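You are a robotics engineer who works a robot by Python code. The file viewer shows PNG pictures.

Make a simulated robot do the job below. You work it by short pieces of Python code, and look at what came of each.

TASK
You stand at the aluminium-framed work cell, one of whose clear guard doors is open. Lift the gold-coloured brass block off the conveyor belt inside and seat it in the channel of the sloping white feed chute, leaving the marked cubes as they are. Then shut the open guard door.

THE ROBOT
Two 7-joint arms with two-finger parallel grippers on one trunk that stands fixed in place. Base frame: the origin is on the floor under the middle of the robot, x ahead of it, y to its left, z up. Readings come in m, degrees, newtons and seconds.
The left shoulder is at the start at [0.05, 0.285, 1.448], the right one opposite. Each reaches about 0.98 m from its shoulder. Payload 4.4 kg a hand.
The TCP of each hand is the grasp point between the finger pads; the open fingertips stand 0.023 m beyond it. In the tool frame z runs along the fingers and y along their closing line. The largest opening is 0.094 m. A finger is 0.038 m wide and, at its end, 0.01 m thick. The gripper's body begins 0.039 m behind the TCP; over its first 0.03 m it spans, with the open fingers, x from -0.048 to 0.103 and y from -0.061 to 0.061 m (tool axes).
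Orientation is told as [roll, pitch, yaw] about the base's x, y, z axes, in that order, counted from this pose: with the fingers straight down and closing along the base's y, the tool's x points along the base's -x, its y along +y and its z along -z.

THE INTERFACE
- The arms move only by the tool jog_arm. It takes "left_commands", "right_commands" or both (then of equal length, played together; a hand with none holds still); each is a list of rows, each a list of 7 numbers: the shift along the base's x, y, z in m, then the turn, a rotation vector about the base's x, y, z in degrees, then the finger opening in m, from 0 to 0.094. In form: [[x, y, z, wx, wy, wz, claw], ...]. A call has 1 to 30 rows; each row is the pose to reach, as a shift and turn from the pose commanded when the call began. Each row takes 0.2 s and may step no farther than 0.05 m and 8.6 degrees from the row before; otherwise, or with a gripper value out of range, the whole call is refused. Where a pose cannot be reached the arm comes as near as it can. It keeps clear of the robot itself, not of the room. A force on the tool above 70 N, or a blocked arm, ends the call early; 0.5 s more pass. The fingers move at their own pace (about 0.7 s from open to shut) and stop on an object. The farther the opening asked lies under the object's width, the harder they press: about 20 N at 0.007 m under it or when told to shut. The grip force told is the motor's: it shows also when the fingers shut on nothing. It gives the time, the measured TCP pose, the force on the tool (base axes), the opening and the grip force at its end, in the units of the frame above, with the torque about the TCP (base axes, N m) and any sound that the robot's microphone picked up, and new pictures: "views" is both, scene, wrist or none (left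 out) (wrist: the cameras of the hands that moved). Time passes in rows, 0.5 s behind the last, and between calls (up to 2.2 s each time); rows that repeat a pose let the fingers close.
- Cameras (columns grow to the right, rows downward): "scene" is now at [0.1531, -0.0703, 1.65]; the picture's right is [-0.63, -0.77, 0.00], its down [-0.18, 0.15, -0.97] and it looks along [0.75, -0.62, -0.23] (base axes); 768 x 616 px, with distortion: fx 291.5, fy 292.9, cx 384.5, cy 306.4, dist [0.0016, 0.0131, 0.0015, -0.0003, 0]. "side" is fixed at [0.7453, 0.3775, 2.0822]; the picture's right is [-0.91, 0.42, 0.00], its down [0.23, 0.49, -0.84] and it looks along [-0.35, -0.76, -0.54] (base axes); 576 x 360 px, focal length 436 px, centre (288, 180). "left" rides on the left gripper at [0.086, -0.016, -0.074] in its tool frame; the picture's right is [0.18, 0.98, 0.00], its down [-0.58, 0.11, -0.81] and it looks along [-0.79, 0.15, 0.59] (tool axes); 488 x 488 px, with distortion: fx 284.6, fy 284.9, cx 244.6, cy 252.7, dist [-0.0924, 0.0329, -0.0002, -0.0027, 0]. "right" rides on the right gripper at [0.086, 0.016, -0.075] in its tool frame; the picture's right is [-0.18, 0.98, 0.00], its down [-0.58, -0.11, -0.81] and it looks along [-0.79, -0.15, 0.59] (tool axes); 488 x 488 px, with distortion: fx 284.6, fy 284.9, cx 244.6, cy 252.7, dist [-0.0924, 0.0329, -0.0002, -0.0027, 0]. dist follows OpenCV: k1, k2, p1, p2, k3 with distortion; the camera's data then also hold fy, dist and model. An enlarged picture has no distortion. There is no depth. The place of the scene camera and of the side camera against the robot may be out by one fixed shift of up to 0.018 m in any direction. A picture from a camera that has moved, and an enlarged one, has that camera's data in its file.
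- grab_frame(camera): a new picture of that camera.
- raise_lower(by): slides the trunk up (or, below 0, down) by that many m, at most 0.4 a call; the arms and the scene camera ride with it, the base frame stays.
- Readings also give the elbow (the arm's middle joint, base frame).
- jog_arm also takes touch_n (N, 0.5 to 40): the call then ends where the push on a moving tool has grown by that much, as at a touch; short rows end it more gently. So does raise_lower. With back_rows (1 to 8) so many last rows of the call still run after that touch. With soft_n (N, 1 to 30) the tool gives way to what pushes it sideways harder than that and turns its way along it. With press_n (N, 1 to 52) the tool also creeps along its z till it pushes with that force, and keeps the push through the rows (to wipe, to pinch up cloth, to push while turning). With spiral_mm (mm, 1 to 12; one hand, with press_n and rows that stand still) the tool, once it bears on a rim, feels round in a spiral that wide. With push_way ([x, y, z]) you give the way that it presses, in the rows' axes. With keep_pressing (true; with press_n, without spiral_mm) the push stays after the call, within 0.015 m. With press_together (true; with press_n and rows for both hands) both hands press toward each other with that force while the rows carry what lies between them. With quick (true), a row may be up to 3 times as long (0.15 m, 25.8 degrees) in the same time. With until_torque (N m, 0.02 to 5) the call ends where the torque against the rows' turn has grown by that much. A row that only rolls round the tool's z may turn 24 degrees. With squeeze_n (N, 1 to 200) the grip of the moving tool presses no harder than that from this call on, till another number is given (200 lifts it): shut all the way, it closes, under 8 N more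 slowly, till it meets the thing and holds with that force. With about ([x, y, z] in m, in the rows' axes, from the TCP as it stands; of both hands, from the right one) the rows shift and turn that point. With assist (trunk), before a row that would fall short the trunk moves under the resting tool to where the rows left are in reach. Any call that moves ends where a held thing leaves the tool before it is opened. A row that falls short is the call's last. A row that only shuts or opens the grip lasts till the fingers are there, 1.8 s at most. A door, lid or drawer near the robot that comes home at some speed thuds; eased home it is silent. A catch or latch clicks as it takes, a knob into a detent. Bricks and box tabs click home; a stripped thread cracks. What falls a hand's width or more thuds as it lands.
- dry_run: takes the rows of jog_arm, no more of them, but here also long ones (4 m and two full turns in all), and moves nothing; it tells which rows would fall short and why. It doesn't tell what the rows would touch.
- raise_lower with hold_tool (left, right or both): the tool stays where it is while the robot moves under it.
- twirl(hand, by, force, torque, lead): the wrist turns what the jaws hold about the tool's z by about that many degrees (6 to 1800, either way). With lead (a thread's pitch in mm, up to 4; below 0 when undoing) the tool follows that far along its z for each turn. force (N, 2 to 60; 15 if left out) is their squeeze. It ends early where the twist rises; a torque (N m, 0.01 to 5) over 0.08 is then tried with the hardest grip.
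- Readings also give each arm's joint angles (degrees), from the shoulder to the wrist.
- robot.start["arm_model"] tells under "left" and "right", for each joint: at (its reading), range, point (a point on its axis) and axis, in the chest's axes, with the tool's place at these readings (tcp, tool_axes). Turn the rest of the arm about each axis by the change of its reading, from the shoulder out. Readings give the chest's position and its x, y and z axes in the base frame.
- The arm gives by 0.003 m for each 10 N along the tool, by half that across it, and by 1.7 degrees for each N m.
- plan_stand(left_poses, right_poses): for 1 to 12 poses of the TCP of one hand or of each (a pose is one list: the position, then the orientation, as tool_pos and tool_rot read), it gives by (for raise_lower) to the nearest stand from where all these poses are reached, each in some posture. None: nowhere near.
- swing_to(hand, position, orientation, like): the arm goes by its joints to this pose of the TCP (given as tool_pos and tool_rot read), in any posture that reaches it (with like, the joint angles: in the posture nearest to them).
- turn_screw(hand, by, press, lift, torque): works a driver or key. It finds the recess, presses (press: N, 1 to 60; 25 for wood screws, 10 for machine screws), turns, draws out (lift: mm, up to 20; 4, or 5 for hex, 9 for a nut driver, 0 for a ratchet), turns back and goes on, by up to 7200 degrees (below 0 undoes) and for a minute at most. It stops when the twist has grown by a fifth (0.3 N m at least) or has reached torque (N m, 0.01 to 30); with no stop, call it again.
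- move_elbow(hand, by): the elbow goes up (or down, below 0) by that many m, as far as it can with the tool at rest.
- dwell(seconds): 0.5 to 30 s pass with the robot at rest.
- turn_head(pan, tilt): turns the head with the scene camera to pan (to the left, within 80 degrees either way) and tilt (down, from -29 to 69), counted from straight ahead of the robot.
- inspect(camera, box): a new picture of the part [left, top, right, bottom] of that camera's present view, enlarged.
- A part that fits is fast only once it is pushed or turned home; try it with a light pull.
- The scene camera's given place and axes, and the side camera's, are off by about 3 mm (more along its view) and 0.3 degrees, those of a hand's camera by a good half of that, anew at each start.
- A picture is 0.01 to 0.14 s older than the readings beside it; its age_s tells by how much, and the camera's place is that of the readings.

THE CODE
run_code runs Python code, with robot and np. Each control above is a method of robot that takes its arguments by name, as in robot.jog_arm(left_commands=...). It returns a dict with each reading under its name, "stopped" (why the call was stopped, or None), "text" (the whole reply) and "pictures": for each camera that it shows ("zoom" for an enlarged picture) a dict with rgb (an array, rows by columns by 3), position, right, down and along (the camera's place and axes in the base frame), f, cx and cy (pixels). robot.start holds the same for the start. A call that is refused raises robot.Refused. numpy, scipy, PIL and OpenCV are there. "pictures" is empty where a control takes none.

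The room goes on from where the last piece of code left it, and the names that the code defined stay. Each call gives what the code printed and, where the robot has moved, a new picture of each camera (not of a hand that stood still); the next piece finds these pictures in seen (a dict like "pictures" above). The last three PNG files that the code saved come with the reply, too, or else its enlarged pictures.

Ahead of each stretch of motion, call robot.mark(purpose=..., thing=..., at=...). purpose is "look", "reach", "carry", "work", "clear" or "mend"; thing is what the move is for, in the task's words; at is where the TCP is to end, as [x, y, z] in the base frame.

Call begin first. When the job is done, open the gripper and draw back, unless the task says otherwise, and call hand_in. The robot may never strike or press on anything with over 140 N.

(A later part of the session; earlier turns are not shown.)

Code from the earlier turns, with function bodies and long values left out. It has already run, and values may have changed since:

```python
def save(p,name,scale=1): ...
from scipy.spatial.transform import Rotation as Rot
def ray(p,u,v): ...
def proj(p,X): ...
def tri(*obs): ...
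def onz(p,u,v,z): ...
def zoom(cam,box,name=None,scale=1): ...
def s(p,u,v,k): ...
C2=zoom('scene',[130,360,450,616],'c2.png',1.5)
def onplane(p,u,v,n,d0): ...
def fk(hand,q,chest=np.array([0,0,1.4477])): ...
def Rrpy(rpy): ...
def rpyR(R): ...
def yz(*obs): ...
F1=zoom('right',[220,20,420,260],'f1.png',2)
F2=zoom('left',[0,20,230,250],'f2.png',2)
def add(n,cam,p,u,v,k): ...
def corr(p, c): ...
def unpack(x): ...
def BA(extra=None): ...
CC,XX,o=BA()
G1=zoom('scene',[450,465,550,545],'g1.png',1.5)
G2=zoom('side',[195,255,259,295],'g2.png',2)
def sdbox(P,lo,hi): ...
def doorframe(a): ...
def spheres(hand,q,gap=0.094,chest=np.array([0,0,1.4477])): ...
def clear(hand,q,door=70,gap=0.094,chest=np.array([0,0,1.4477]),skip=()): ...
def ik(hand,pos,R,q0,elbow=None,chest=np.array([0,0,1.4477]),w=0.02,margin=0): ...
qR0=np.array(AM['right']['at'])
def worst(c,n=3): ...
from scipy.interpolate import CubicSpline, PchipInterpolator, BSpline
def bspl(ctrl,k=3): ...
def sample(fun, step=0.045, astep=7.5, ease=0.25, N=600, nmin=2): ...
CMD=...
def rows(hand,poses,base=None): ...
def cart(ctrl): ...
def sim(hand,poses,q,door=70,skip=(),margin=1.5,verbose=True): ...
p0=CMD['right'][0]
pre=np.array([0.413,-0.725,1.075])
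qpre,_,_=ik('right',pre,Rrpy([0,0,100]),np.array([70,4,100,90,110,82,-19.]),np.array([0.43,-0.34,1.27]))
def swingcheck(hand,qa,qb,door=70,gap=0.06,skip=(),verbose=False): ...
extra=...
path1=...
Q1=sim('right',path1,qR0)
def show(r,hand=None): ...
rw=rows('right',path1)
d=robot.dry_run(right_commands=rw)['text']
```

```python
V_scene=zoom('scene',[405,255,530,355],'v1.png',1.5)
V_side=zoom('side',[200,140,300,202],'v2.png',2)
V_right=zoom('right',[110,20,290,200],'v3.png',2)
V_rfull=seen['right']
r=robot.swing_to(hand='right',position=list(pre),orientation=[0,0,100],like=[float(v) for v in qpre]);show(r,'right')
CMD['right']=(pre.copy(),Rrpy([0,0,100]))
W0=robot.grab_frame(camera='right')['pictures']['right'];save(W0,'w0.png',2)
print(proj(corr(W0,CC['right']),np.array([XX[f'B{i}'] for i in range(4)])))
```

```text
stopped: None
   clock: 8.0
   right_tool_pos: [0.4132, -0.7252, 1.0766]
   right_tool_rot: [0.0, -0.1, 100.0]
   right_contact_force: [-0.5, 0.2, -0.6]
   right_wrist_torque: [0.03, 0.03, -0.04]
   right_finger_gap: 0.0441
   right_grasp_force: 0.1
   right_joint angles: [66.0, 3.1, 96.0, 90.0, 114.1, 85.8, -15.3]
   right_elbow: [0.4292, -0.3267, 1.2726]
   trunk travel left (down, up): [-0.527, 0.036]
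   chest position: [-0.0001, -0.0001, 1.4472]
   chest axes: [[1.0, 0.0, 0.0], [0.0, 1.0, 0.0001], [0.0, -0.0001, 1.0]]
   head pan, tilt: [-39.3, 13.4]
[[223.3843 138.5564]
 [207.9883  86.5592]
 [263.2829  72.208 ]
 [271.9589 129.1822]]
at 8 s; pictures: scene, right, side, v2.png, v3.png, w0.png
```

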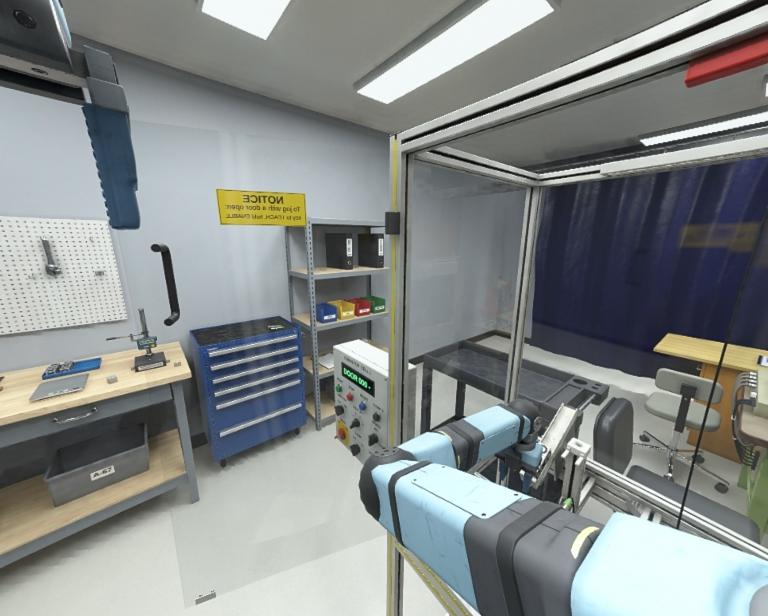

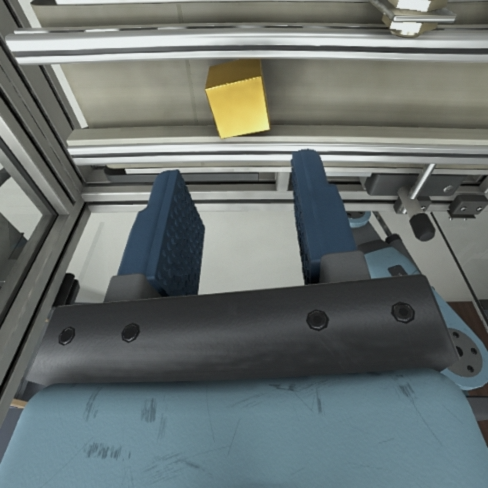

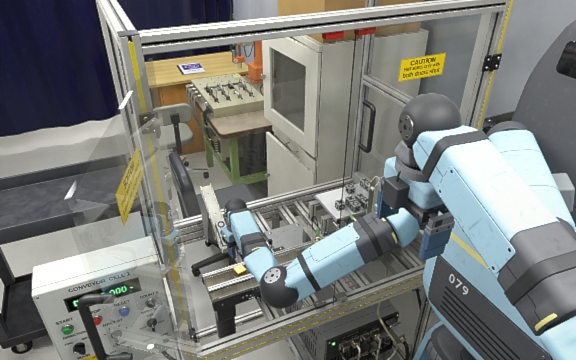

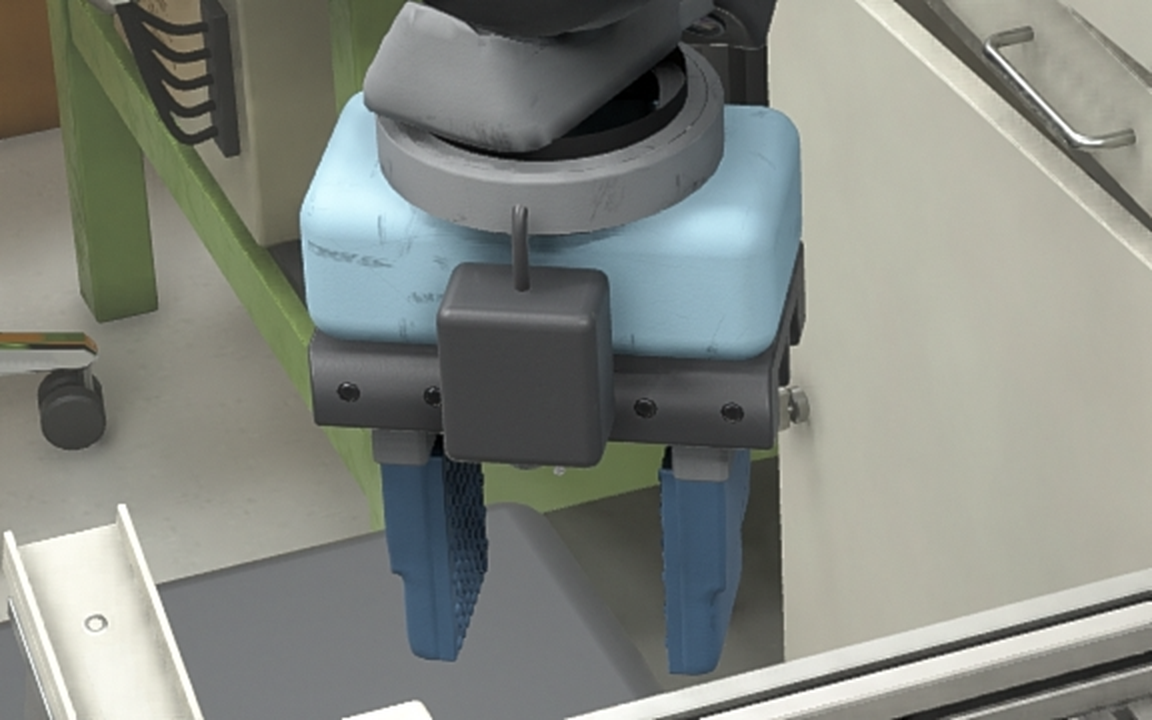

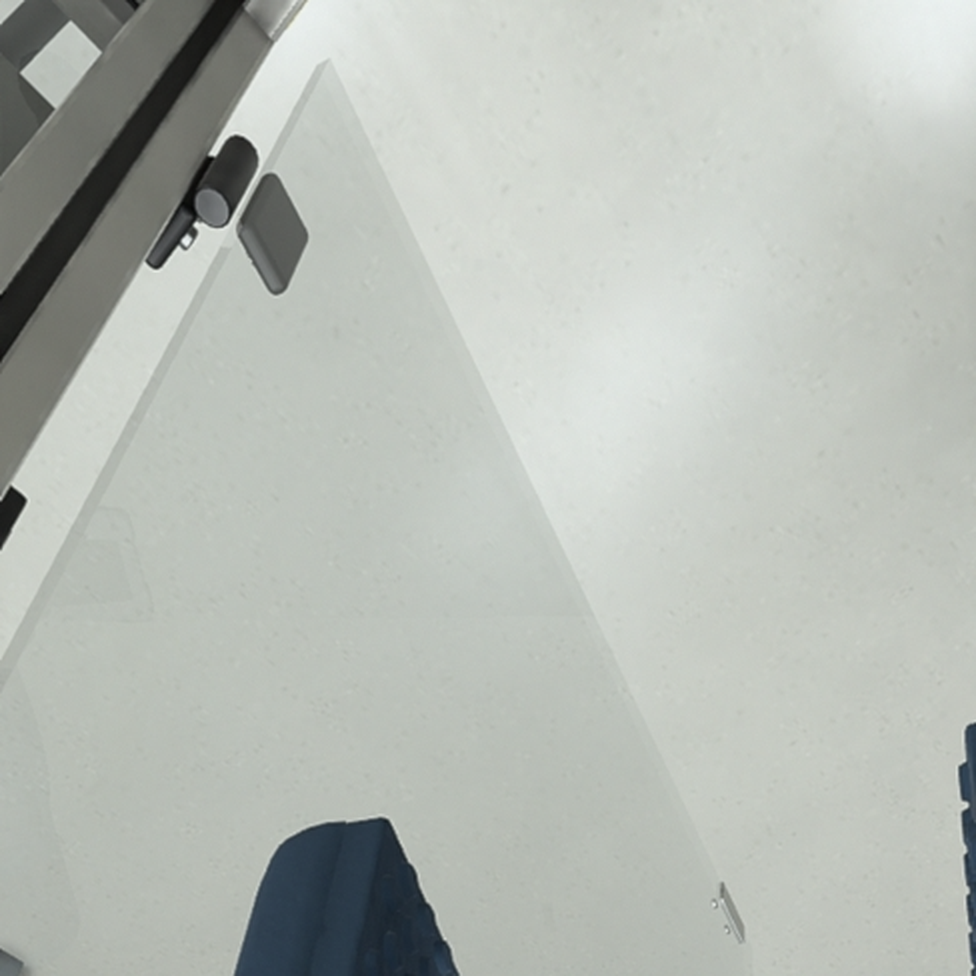

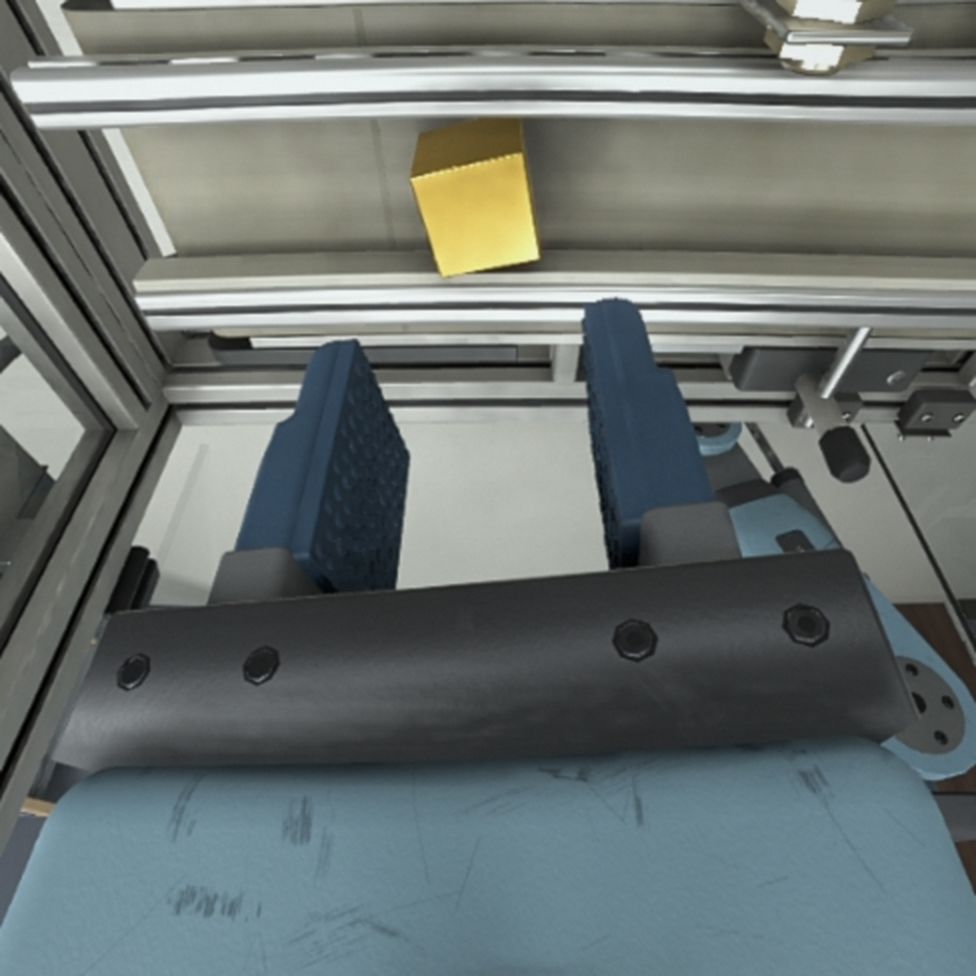

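```python
W1=zoom('right',[160,15,320,175],'w1.png',2)
W2=zoom('right',[0,15,170,185],'w2.png',2)
W3=zoom('right',[150,130,350,330],'w3.png',2)
```

```text
at 8 s; pictures: w1.png, w2.png, w3.png
```

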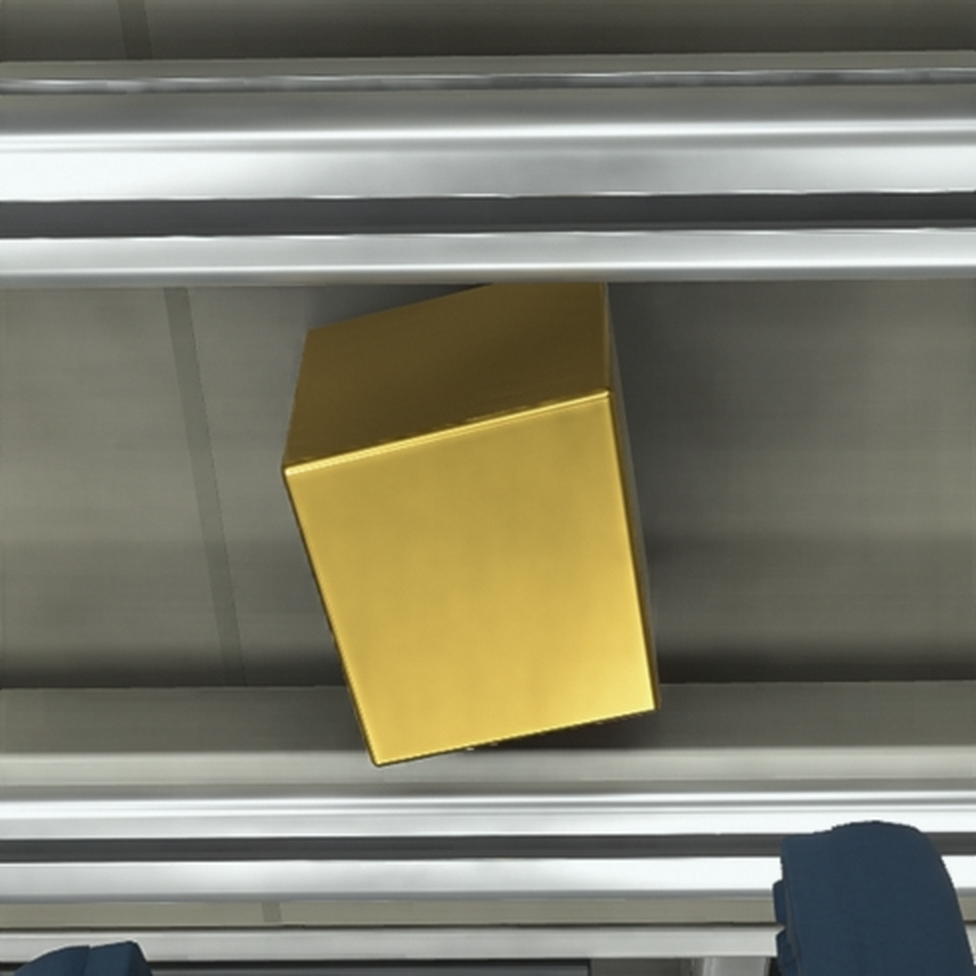

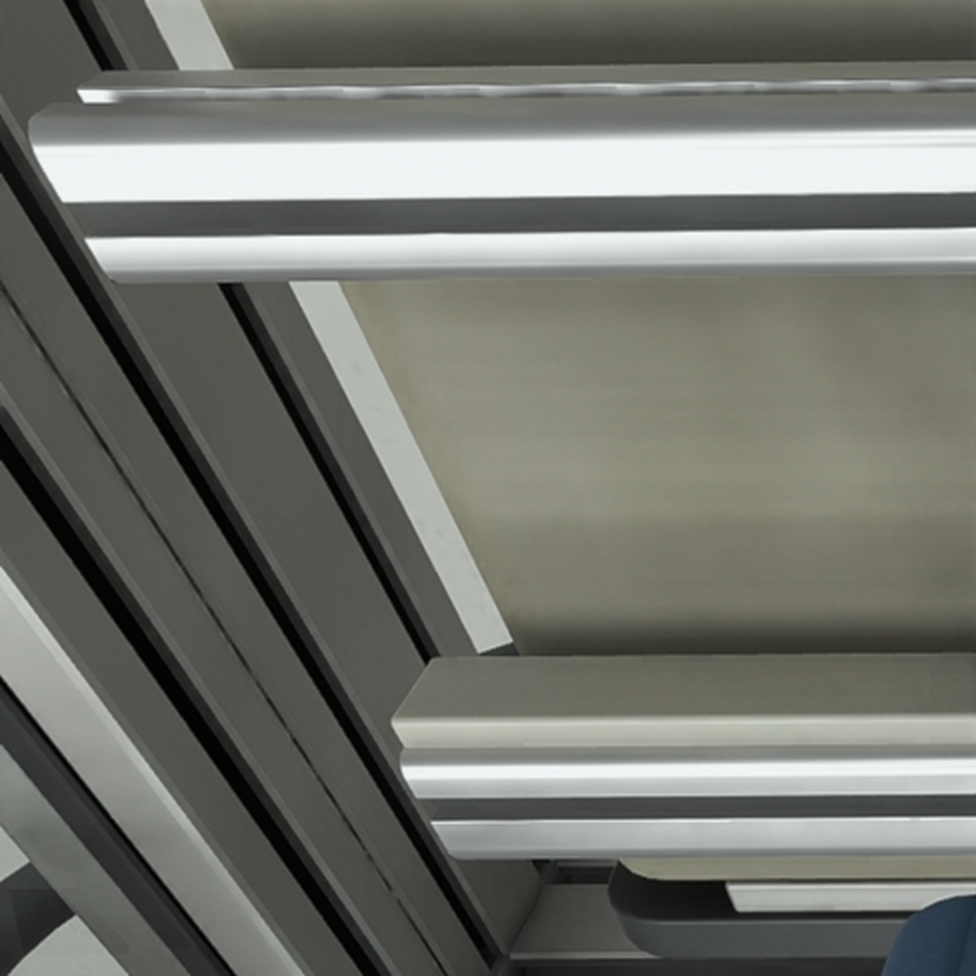

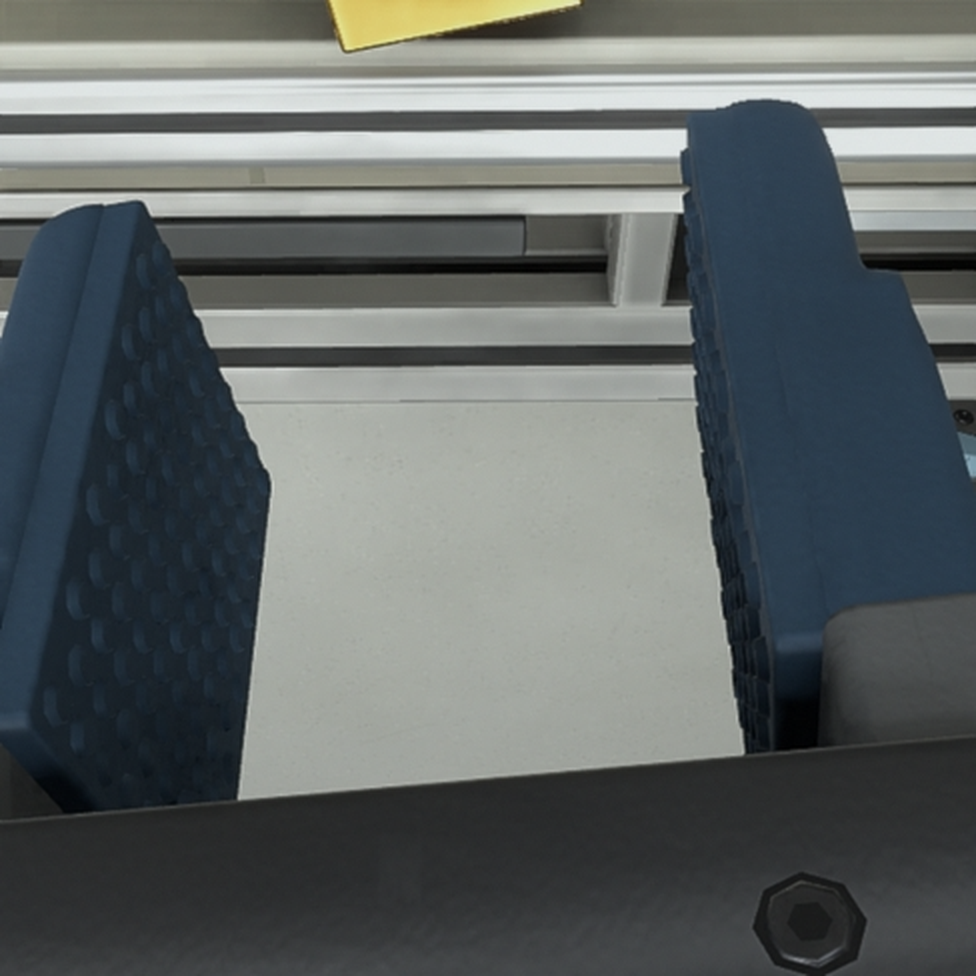

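```python
for i,uv in enumerate([(375,767),(285,470),(611,393),(658,709)]): add(f'B{i}','right',W1,*uv,2)
add('fslot','scene',G1,297,101,1.5);add('fslot','side',G2,140,373,2);add('fslot','right',W2,74,220,2)
add('nslot','scene',G1,137,234,1.5);add('nslot','side',G2,238,607,2);add('nslot','right',W2,425,810,2)
add('sb1','right',V_right,727,930,2);add('sb2','right',V_right,714,904,2)
add('hlo','right',V_right,211,207,2);add('hlo','right',F1,229,155,2);add('hlo','scene',C2,946,450,1.5);add('hlo','left',F2,113,245,2)
Tpre=np.array([0.4132,-0.7252,1.0766]);Rpre=Rrpy([0,-0.1,100])
Tvia=np.array([0.4454,-0.4746,1.4912]);Rvia=Rrpy([-0.1,0,59.9])
def extra1(X,C):
    r=[];w=corr(W3,C['right'])
    for c,uv in (([0.0187,-0.022,0.0227],(142,201)),([-0.0187,-0.022,0.0227],(271,480)),([0.0187,0.022,0.0227],(689,113))):
        r+=list((proj(w,Tpre+Rpre@c)[0]-np.array(s(W3,*uv,2)[1:]))/3)
    v=corr(V_side,C['side'])
    for c,uv in (([-0.0267,-0.0395,-0.0484],(348,391)),([-0.0267,0.0395,-0.0484],(732,411)),([-0.0187,0.022,0.0227],(670,673)),([-0.0187,-0.022,0.0227],(455,661))):
        r+=list((proj(v,Tvia+Rvia@c)[0]-np.array(s(V_side,*uv,2)[1:]))/3)
    return r
CC,XX,o=BA(extra1);print(o.cost,np.abs(o.fun).max(),o.fun[-14:])
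for c in CC: print(c,CC[c][:3],np.degrees(CC[c][3:6]),CC[c][6:])
for n in XX: print(n,XX[n])
Bc=np.mean([XX[f'B{i}'] for i in range(4)],0);print('centre',Bc)
for i in range(4):
    d=XX[f'B{(i+1)%4}']-XX[f'B{i}'];print(np.linalg.norm(d),np.degrees(np.arctan2(d[1],d[0])))
w1=corr(W1,CC['right']);w2=corr(W2,CC['right'])
o_,d_=ray(*s(w1,309,329,2));t_=np.linalg.lstsq(d_[:2,None],(XX['B1']-o_)[:2],rcond=None)[0];print('block bottom',o_+d_*t_)
xe=(XX['fslot'][0]+XX['nslot'][0])/2
for nm,uv in (('liner top',(392,718)),('liner bot',(431,658)),('liner back',(403,749)),('alu',(400,765)),('alu out',(452,857)),('far in',(115,283)),('far out',(29,130))): print(nm,onplane(*s(w2,*uv,2),[1,0,0],xe))
g1=corr(G1,CC['scene'])
for nm,uv in (('far liner top',(277,146)),('far liner bot',(275,169)),('near liner',(162,223))): print(nm,onplane(*s(g1,*uv,1.5),[1,0,0],xe))
```

```text
23.467512404249078 2.5374332184066475 [-0.0202 -0.2052  0.141   1.5903 -2.5374  0.6672  0.2373  0.084   0.4315
  0.2374 -0.5303 -0.1059  1.0578 -0.1073]
scene [ 0.0002  0.0006 -0.0006] [ 0.2274 -0.0703 -0.2026] [-0.0125 -0.0042 -0.0005]
side [ 0.0001 -0.0007  0.0006] [-0.1735 -0.0348 -0.1509] [-0.0125 -0.0042 -0.0005]
right [-0.0001 -0.0005  0.0032] [-0.2094  0.2193 -0.0501] []
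left [-0.0004 -0.0002 -0.0027] [ 0.033  -0.2279  0.1001] []
B0 [ 0.4277 -0.7052  0.9772]
B1 [ 0.4342 -0.7375  0.9771]
B2 [ 0.4021 -0.7444  0.9773]
B3 [ 0.3955 -0.7123  0.9773]
O1 [ 0.4221 -0.8429  1.0207]
O2 [ 0.422  -0.8736  1.0352]
O3 [ 0.4223 -0.905   1.0499]
screw_lo [ 0.422  -0.9761  1.0496]
screw_hi [ 0.4222 -1.0622  1.0903]
wall+x top [ 0.4427 -1.0903  1.1166]
wall-x top [ 0.402  -1.0905  1.1169]
c3 +x top [ 0.4381 -0.9186  1.0574]
c3 -x top [ 0.4061 -0.9196  1.0566]
c1 +x bot [ 0.439  -0.83    1.0117]
c1 -x bot [ 0.4056 -0.8292  1.0124]
prong+x [ 0.369  -0.9047  1.0596]
post near+x [ 0.3739 -0.9453  1.0756]
post far+x [ 0.3736 -0.9929  1.075 ]
fs1 [ 0.4246 -0.451   1.9182]
fs2 [ 0.4045 -0.451   1.9181]
gs1 [ 0.3887 -0.4747  1.9341]
gs2 [ 0.3887 -0.4925  1.9342]
gs3 [ 0.3889 -0.5357  1.9342]
gs4 [ 0.3888 -0.5534  1.9342]
hb [ 0.7767 -0.0946  1.5017]
ht [ 0.777  -0.0946  1.6308]
nTL [ 0.743  -0.1886  1.7305]
nBL [ 0.7418 -0.189   1.672 ]
nTR [ 0.691  -0.3287  1.7301]
dcorner [ 0.7875 -0.0496  0.8675]
sb1 [ 0.784  -0.078   0.8773]
sb2 [ 0.7766 -0.0989  0.8771]
ready [ 0.7599 -0.5283  0.9815]
run [ 0.7141 -0.5282  0.9829]
green [ 0.9389 -0.5221  1.1536]
red [ 0.8718 -0.5245  1.1507]
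blue [ 0.7992 -0.523   1.1527]
fslot [ 0.5412 -0.7556  0.9686]
nslot [ 0.541  -0.6881  0.9687]
hlo [ 0.6367 -0.5134  1.0089]
centre [ 0.4149 -0.7249  0.9772]
0.03297468785984534 -78.52927565435687
0.03283172895395386 -167.94231468591593
0.032825986871229035 101.67472609726617
0.032950106417641074 12.314417801649762
block bottom [ 0.4345 -0.7376  0.943 ]
liner top [ 0.5411 -0.6992  0.9646]
liner bot [ 0.5411 -0.6994  0.9504]
liner back [ 0.5411 -0.6955  0.9659]
alu [ 0.5411 -0.6946  0.9681]
alu out [ 0.5411 -0.6805  0.9686]
far in [ 0.5411 -0.75    0.9683]
far out [ 0.5411 -0.7626  0.9677]
far liner top [ 0.5411 -0.7485  0.9589]
far liner bot [ 0.5411 -0.7484  0.9518]
near liner [ 0.5411 -0.6987  0.9655]
at 8 s; pictures: none, as the robot has not moved
```

```python
def Ry(a): return Rot.from_rotvec([0,a,0],degrees=True).as_matrix()
def Rx(a): return Rot.from_rotvec([a,0,0],degrees=True).as_matrix()
def Rz(a): return Rot.from_rotvec([0,0,a],degrees=True).as_matrix()
def meas(r,hand): return np.array(r[hand+'_tool_pos']),Rrpy(r[hand+'_tool_rot'])
def slerp(Ra,Rb,t): return Rot.from_rotvec(Rot.from_matrix(Rb@Ra.T).as_rotvec()*t).as_matrix()@Ra
def curve(ctrl,Ra,Rb):
    B=bspl(ctrl)   # x,y,z,turn fraction,gap
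    return lambda u:(B(u)[:3],slerp(Ra,Rb,B(u)[3]),B(u)[4])
Rg=Rrpy([0,12,101.8]);print(Rg[:,2])
tipc=np.array([0.4155,-0.7278,0.9662]);Tg=tipc-0.023*Rg[:,2];print(Tg)
Tm,Rm=meas(r,'right')
Th=Tg+[0,0,0.024]
pth=sample(curve([[*Tm,0,0.044],[Th[0],Th[1],1.04,0.9,0.044],[*Th,1,0.044]],Rm,Rg),step=0.03,astep=6)
sim('right',pth,np.array(r['right_joint angles']),skip=('conv','base'))
r=robot.jog_arm(right_commands=rows('right',pth,(Tm,Rm)));show(r,'right')
W4=zoom('right',[150,115,350,315],'w4.png',2)
print((proj(corr(W4,CC['right']),np.array([XX[f'B{i}'] for i in range(4)]))+.5)*2)
S4=zoom('side',[205,235,285,285],'s4.png',2)
```

```text
[ 0.0425 -0.2035 -0.9781]
[ 0.4145 -0.7231  0.9887]
1 [ 0.413 -0.725  1.071] [ 65.   2.  96.  90. 115.  84. -15.] 0.0 0.0 [ 0.43 -0.32  1.27] [('post', (0.105, 'cam')), ('chandle', (0.12, 'upper'))]
2 [ 0.414 -0.724  1.059] [ 64.   1.  96.  91. 117.  81. -16.] 0.0 0.0 [ 0.43 -0.31  1.26] [('post', (0.105, 'cam')), ('chandle', (0.121, 'upper'))]
3 [ 0.414 -0.723  1.037] [ 62.  -1.  97.  91. 121.  75. -16.] 0.0 0.0 [ 0.42 -0.3   1.25] [('post', (0.103, 'cam')), ('chandle', (0.122, 'upper'))]
4 [ 0.414 -0.723  1.021] [ 60.  -1.  98.  91. 123.  72. -16.] 0.0 0.0 [ 0.41 -0.3   1.24] [('post', (0.1, 'cam')), ('chandle', (0.122, 'upper'))]
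5 [ 0.415 -0.723  1.013] [ 60.  -1.  98.  90. 124.  71. -16.] 0.0 0.0 [ 0.41 -0.29  1.23] [('post', (0.098, 'cam')), ('chandle', (0.122, 'upper'))]
stopped: None
   clock: 9.3
   right_tool_pos: [0.4141, -0.7231, 1.0118]
   right_tool_rot: [0.2, 12.0, 102.0]
   right_contact_force: [0.2, -0.2, -0.3]
   right_wrist_torque: [0.01, 0.0, -0.01]
   right_finger_gap: 0.0441
   right_grasp_force: 0.1
   right_joint angles: [59.6, -1.4, 98.0, 90.0, 123.7, 70.9, -15.4]
   right_elbow: [0.4125, -0.2949, 1.2329]
   right joints allow a turn about the tool's z of: [200.0, -190.0]
   trunk travel left (down, up): [-0.527, 0.036]
   chest position: [-0.0001, -0.0, 1.4472]
   chest axes: [[1.0, 0.0, 0.0], [0.0, 1.0, 0.0], [0.0, 0.0, 1.0]]
   head pan, tilt: [-39.3, 13.4]
[[336.8616 509.0118]
 [257.1558 226.4515]
 [601.3353 169.9339]
 [633.3233 468.9725]]
at 9 s; pictures: scene, right, side, w4.png, s4.png
```

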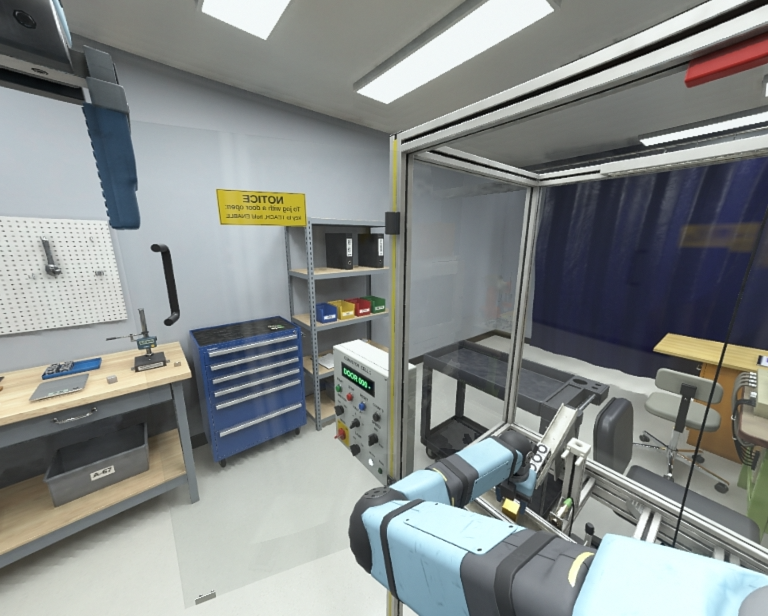

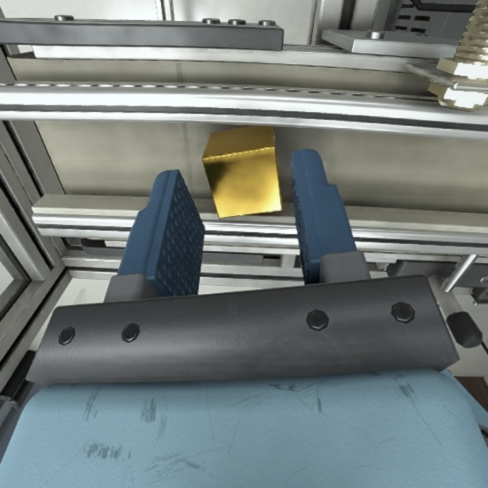

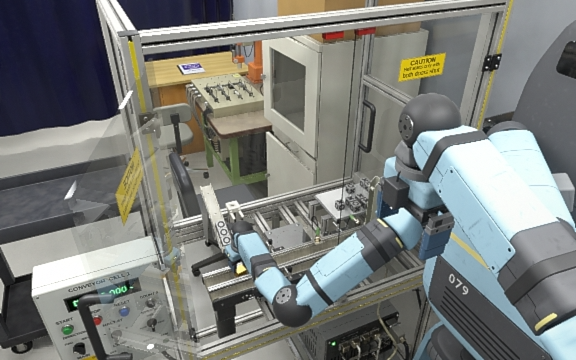

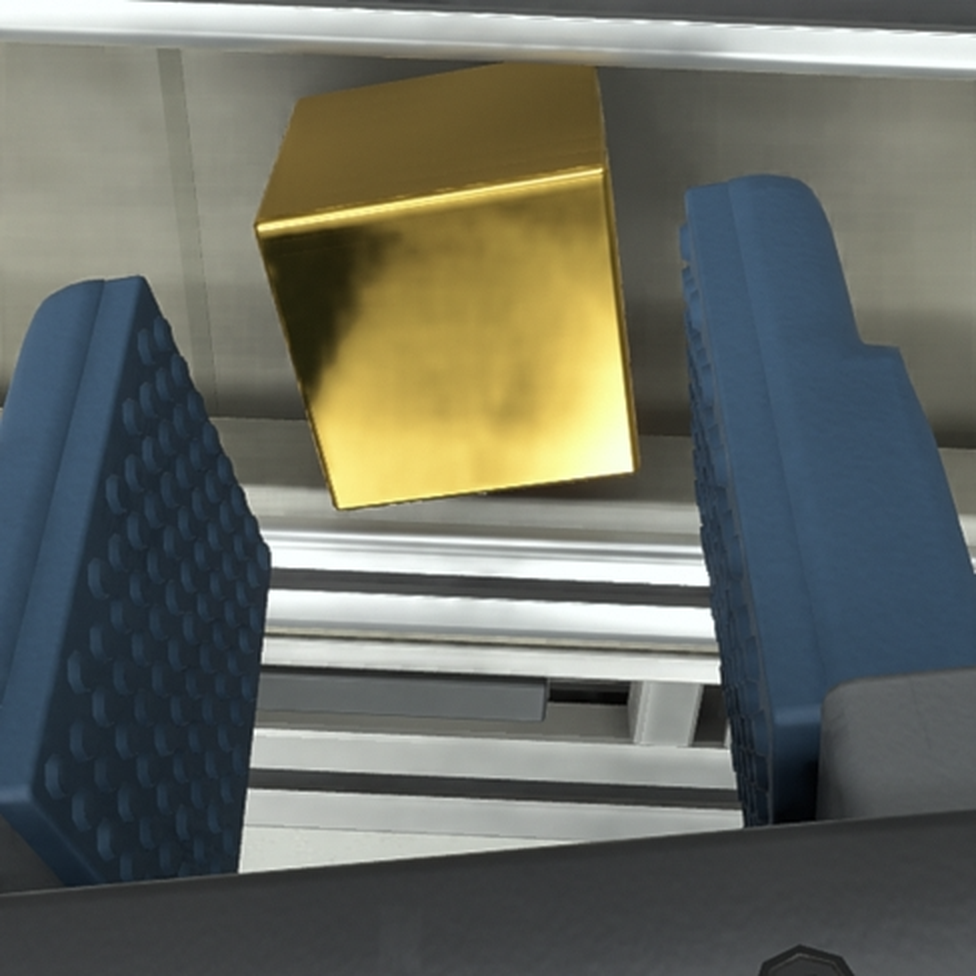

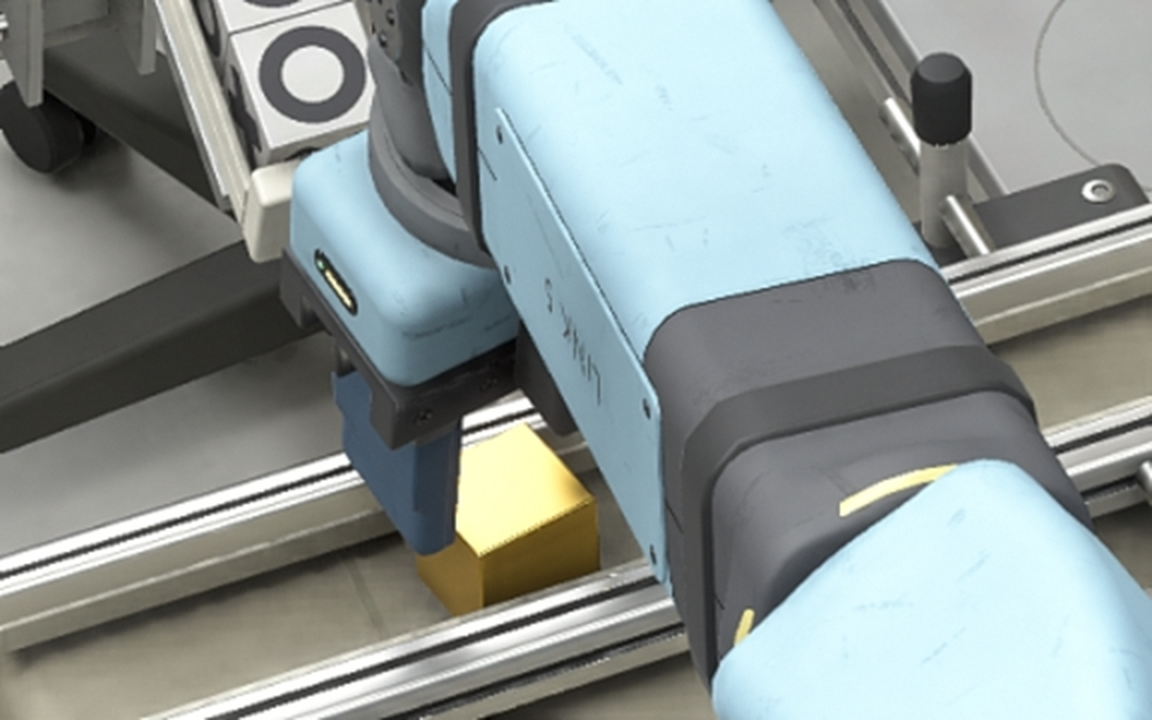

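```python
Tm,Rm=meas(r,'right');d=Tg-Tm
rw=[[*map(float,d*f),0,0,0,0.044] for f in (0.2,0.4,0.6,0.8,1.0)]
r=robot.jog_arm(right_commands=rw,touch_n=4);show(r,'right')
if r['stopped'] is None:
    r=robot.jog_arm(right_commands=[[0,0,0,0,0,0,0.0]]);show(r,'right')
    W5=zoom('right',[150,125,350,325],'w5.png',2)
    print((proj(corr(W5,CC['right']),np.array([XX[f'B{i}'] for i in range(4)]))+.5)*2)
    S5=zoom('side',[215,245,271,280],'s5.png',2)
```

```text
stopped: None
   clock: 10.7
   right_tool_pos: [0.4143, -0.7231, 0.989]
   right_tool_rot: [0.2, 11.9, 101.8]
   right_contact_force: [0.5, -0.8, 0.5]
   right_wrist_torque: [0.0, 0.0, -0.03]
   right_finger_gap: 0.0441
   right_grasp_force: 0.0
   right_joint angles: [58.1, -1.1, 99.1, 87.9, 124.8, 69.0, -14.6]
   right_elbow: [0.4061, -0.2964, 1.2237]
   right joints allow a turn about the tool's z of: [200.0, -190.0]
   trunk travel left (down, up): [-0.527, 0.036]
   chest position: [-0.0001, -0.0001, 1.4472]
   chest axes: [[1.0, 0.0, 0.0], [0.0, 1.0, 0.0001], [0.0, -0.0001, 1.0]]
   head pan, tilt: [-39.3, 13.4]
stopped: None
   clock: 11.7
   right_tool_pos: [0.4142, -0.7231, 0.9891]
   right_tool_rot: [0.2, 11.9, 101.8]
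   right_contact_force: [-0.8, 0.5, -0.6]
   right_mean force: [-0.25, 0.0, 0.26]
   right_wrist_torque: [0.03, -0.01, -0.01]
   right_finger_gap: 0.0337
   right_grasp_force: 19.6
   right_joint angles: [58.1, -1.1, 99.1, 87.9, 124.8, 69.0, -14.6]
   right_elbow: [0.4061, -0.2964, 1.2237]
   right joints allow a turn about the tool's z of: [200.0, -190.0]
   trunk travel left (down, up): [-0.527, 0.036]
   chest position: [-0.0001, -0.0, 1.4472]
   chest axes: [[1.0, 0.0, 0.0], [0.0, 1.0, 0.0], [0.0, 0.0, 1.0]]
   head pan, tilt: [-39.3, 13.4]
[[317.1851 588.8909]
 [220.8713 287.2457]
 [619.9135 226.3281]
 [653.4942 548.277 ]]
at 12 s; pictures: scene, right, side, w5.png, s5.png
```

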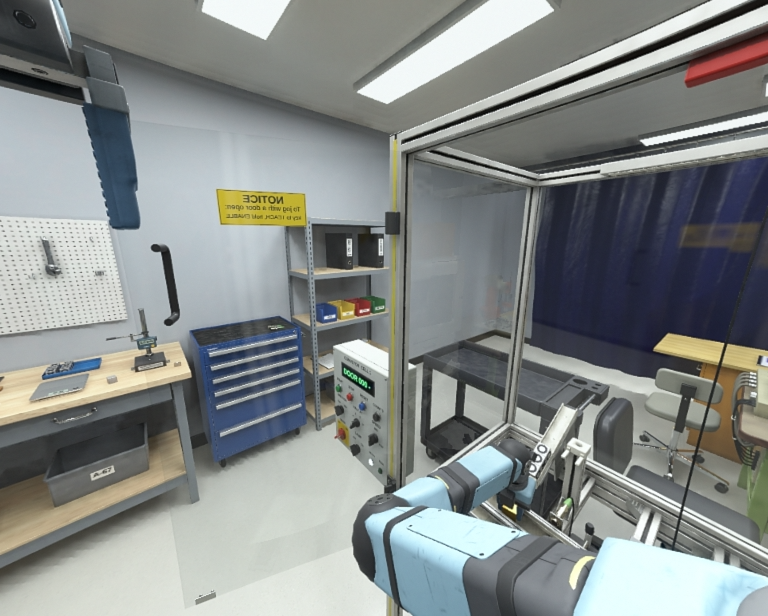

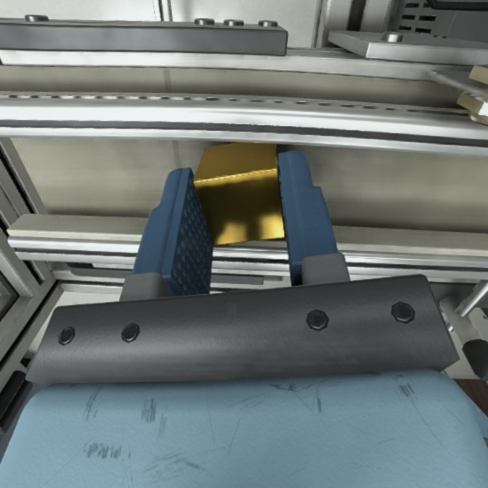

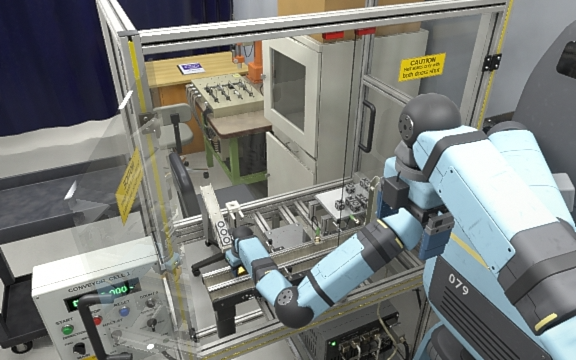

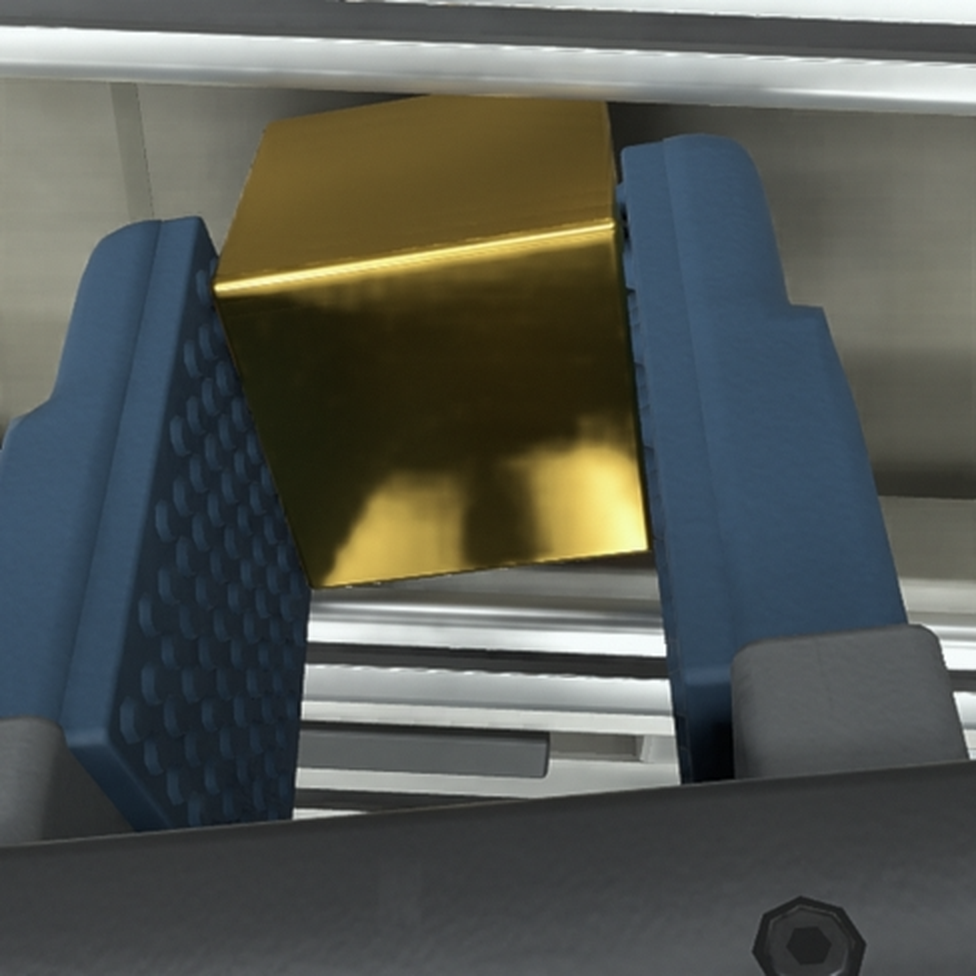

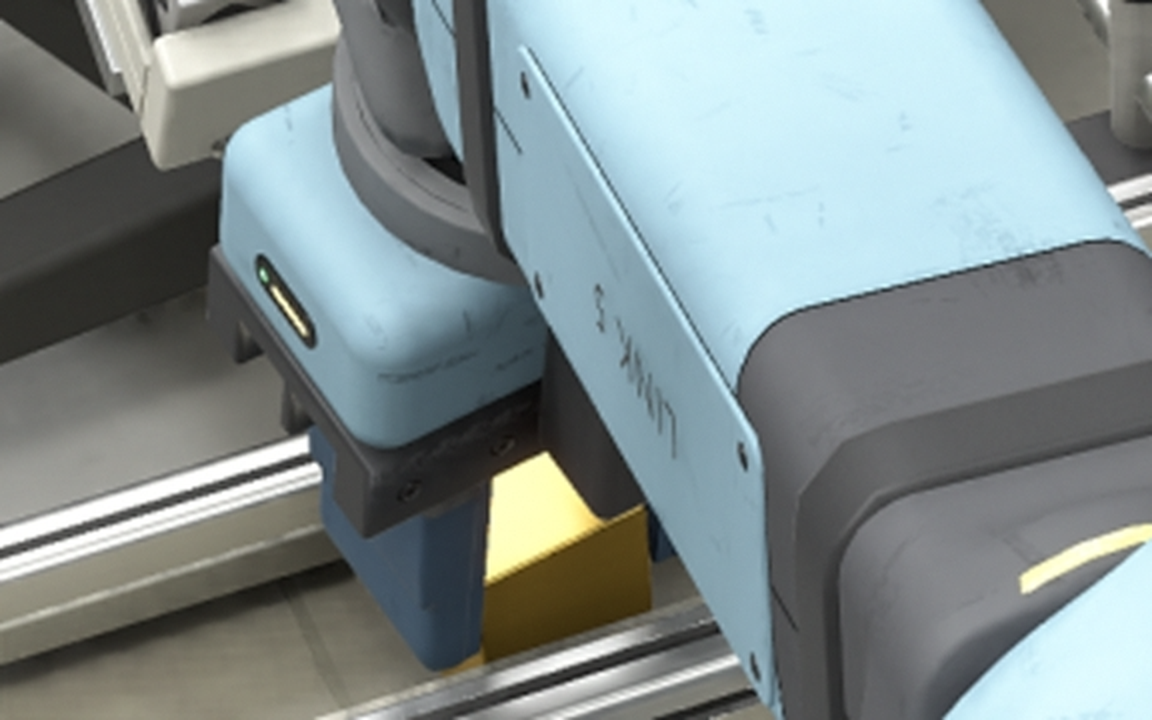

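```python
Tm,Rm=meas(r,'right')
Bg=Bc+[0.0002,0,0];RBg=Rz(11.8)
rel_p=RBg.T@(Tm-Bg);rel_R=RBg.T@Rm   # tool in block-top frame
SL=25.1;RBt=Rx(-SL);nrm=RBt[:,2];up=-RBt[:,1];print(nrm,up)
Bt=XX['O3']+up*0.0365;Bt[0]=0.4222
Bh=Bt+nrm*0.058
def tool_of(fun):
    def f(u):
        p,R,g=fun(u);return p+R@rel_p,R@rel_R,g
    return f
bf=curve([[*Bg,0,0],[Bg[0],Bg[1],1.05,0,0],[0.418,-0.76,1.10,0.4,0],[0.422,-0.85,1.125,0.9,0],[*Bh,1,0]],RBg,RBt)
cs=np.array([[x,y,z] for x in(-.017,.017) for y in(-.017,.017) for z in(0,-.034)])
for u in np.linspace(0,1,11):
    p,R,_=bf(u);K=p+cs@R.T;print(round(u,1),p,'ymin',K[:,1].min().round(3),'zmin',K[:,2].min().round(3),'over cubes',((K-XX['O3'])@nrm).min().round(3))
pth=sample(tool_of(bf),step=0.03,astep=5)
Q=sim('right',pth,np.array(r['right_joint angles']),skip=('conv','base'))
rw=rows('right',pth,(Tm,Rm));d=robot.dry_run(right_commands=rw)['text'];print(d)
if d.startswith('every'):
    robot.mark(purpose='carry',thing='brass block to the channel of the feed chute',at=[float(v) for v in Bt+RBt@rel_p])
    r=robot.jog_arm(right_commands=rw);show(r,'right')
    W6=zoom('right',[150,125,350,325],'w6.png',2)
    W7=zoom('right',[130,0,330,200],'w7.png',2)
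    S6=zoom('scene',[495,398,610,490],'s6.png',1.5)
```

```text
[0.     0.4242 0.9056] [ 0.     -0.9056  0.4242]
0.0 [ 0.4151 -0.7249  0.9772] ymin -0.745 zmin 0.943 over cubes -0.029
0.1 [ 0.4153 -0.7269  1.0155] ymin -0.747 zmin 0.981 over cubes 0.005
0.2 [ 0.4157 -0.733   1.0443] ymin -0.754 zmin 1.01 over cubes 0.029
0.3 [ 0.4164 -0.743   1.0656] ymin -0.765 zmin 1.03 over cubes 0.044
0.4 [ 0.4173 -0.7566  1.0814] ymin -0.78 zmin 1.045 over cubes 0.053
0.5 [ 0.4183 -0.7737  1.0938] ymin -0.799 zmin 1.057 over cubes 0.058
0.6 [ 0.4193 -0.7942  1.1041] ymin -0.82 zmin 1.067 over cubes 0.059
0.7 [ 0.4203 -0.8181  1.1124] ymin -0.846 zmin 1.075 over cubes 0.057
0.8 [ 0.4212 -0.8459  1.1179] ymin -0.874 zmin 1.08 over cubes 0.051
0.9 [ 0.4219 -0.8776  1.1199] ymin -0.907 zmin 1.082 over cubes 0.04
1.0 [ 0.4222 -0.9135  1.1179] ymin -0.943 zmin 1.08 over cubes 0.024
1 [ 0.414 -0.723  0.998] [ 59.  -1.  99.  89. 124.  70. -15.] 0.0 0.0 [ 0.41 -0.3   1.23] [('post', (0.094, 'cam')), ('chandle', (0.122, 'upper'))]
2 [ 0.414 -0.724  1.017] [ 60.  -1.  98.  91. 123.  71. -15.] 0.0 0.0 [ 0.41 -0.29  1.23] [('post', (0.099, 'cam')), ('chandle', (0.122, 'upper'))]
3 [ 0.415 -0.728  1.044] [ 61.  -2.  96.  93. 122.  72. -16.] 0.0 0.0 [ 0.42 -0.29  1.24] [('post', (0.11, 'cam')), ('chandle', (0.122, 'upper'))]
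4 [ 0.415 -0.736  1.07 ] [ 63.  -1.  94.  94. 121.  72. -15.] 0.0 0.0 [ 0.42 -0.29  1.25] [('chandle', (0.122, 'upper')), ('post', (0.124, 'cam'))]
5 [ 0.416 -0.752  1.092] [ 63.  -1.  93.  95. 121.  71. -14.] 0.0 0.0 [ 0.43 -0.3   1.26] [('chandle', (0.122, 'upper')), ('post', (0.134, 'finger'))]
6 [ 0.418 -0.773  1.107] [ 63.   1.  91.  94. 120.  68. -12.] 0.0 0.0 [ 0.43 -0.31  1.26] [('post', (0.116, 'finger')), ('chandle', (0.121, 'upper'))]
7 [ 0.419 -0.798  1.119] [ 63.   3.  90.  92. 120.  65.  -9.] 0.0 0.0 [ 0.42 -0.32  1.26] [('post', (0.098, 'finger')), ('chandle', (0.12, 'upper'))]
8 [ 0.42  -0.825  1.126] [ 63.   5.  89.  89. 120.  62.  -7.] 0.0 0.0 [ 0.42 -0.34  1.26] [('post', (0.081, 'finger')), ('chandle', (0.119, 'upper'))]
9 [ 0.421 -0.852  1.129] [ 62.   8.  89.  85. 120.  59.  -4.] 0.0 0.0 [ 0.42 -0.36  1.25] [('post', (0.068, 'finger')), ('chandle', (0.117, 'upper'))]
10 [ 0.421 -0.879  1.13 ] [ 62.  11.  88.  81. 119.  57.  -2.] 0.0 0.0 [ 0.41 -0.38  1.25] [('post', (0.057, 'finger')), ('chandle', (0.114, 'upper'))]
11 [ 0.422 -0.898  1.129] [ 61.  13.  88.  78. 119.  56.  -0.] 0.0 0.0 [ 0.4  -0.4   1.25] [('post', (0.051, 'finger')), ('chandle', (0.112, 'upper'))]
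12 [ 0.422 -0.907  1.128] [ 61.  14.  88.  76. 119.  55.   1.] 0.0 0.0 [ 0.4  -0.41  1.25] [('post', (0.05, 'finger')), ('chandle', (0.11, 'upper'))]
every row is in reach
stopped: None
   clock: 14.7
   right_tool_pos: [0.4219, -0.9062, 1.1263]
   right_tool_rot: [0.1, 37.2, 89.9]
   right_contact_force: [-0.1, 0.7, -3.1]
   right_wrist_torque: [0.03, 0.01, 0.01]
   right_finger_gap: 0.0337
   right_grasp_force: 19.7
   right_joint angles: [61.0, 14.3, 88.1, 76.1, 118.9, 54.6, 0.8]
   right_elbow: [0.3984, -0.4104, 1.2528]
   right joints allow a turn about the tool's z of: [180.0, -210.0]
   trunk travel left (down, up): [-0.527, 0.036]
   chest position: [0.0002, -0.0004, 1.4472]
   chest axes: [[1.0, 0.0, -0.0003], [0.0, 1.0, 0.0004], [0.0003, -0.0004, 1.0]]
   head pan, tilt: [-39.3, 13.4]
at 15 s; pictures: scene, right, side, w6.png, w7.png, s6.png
```

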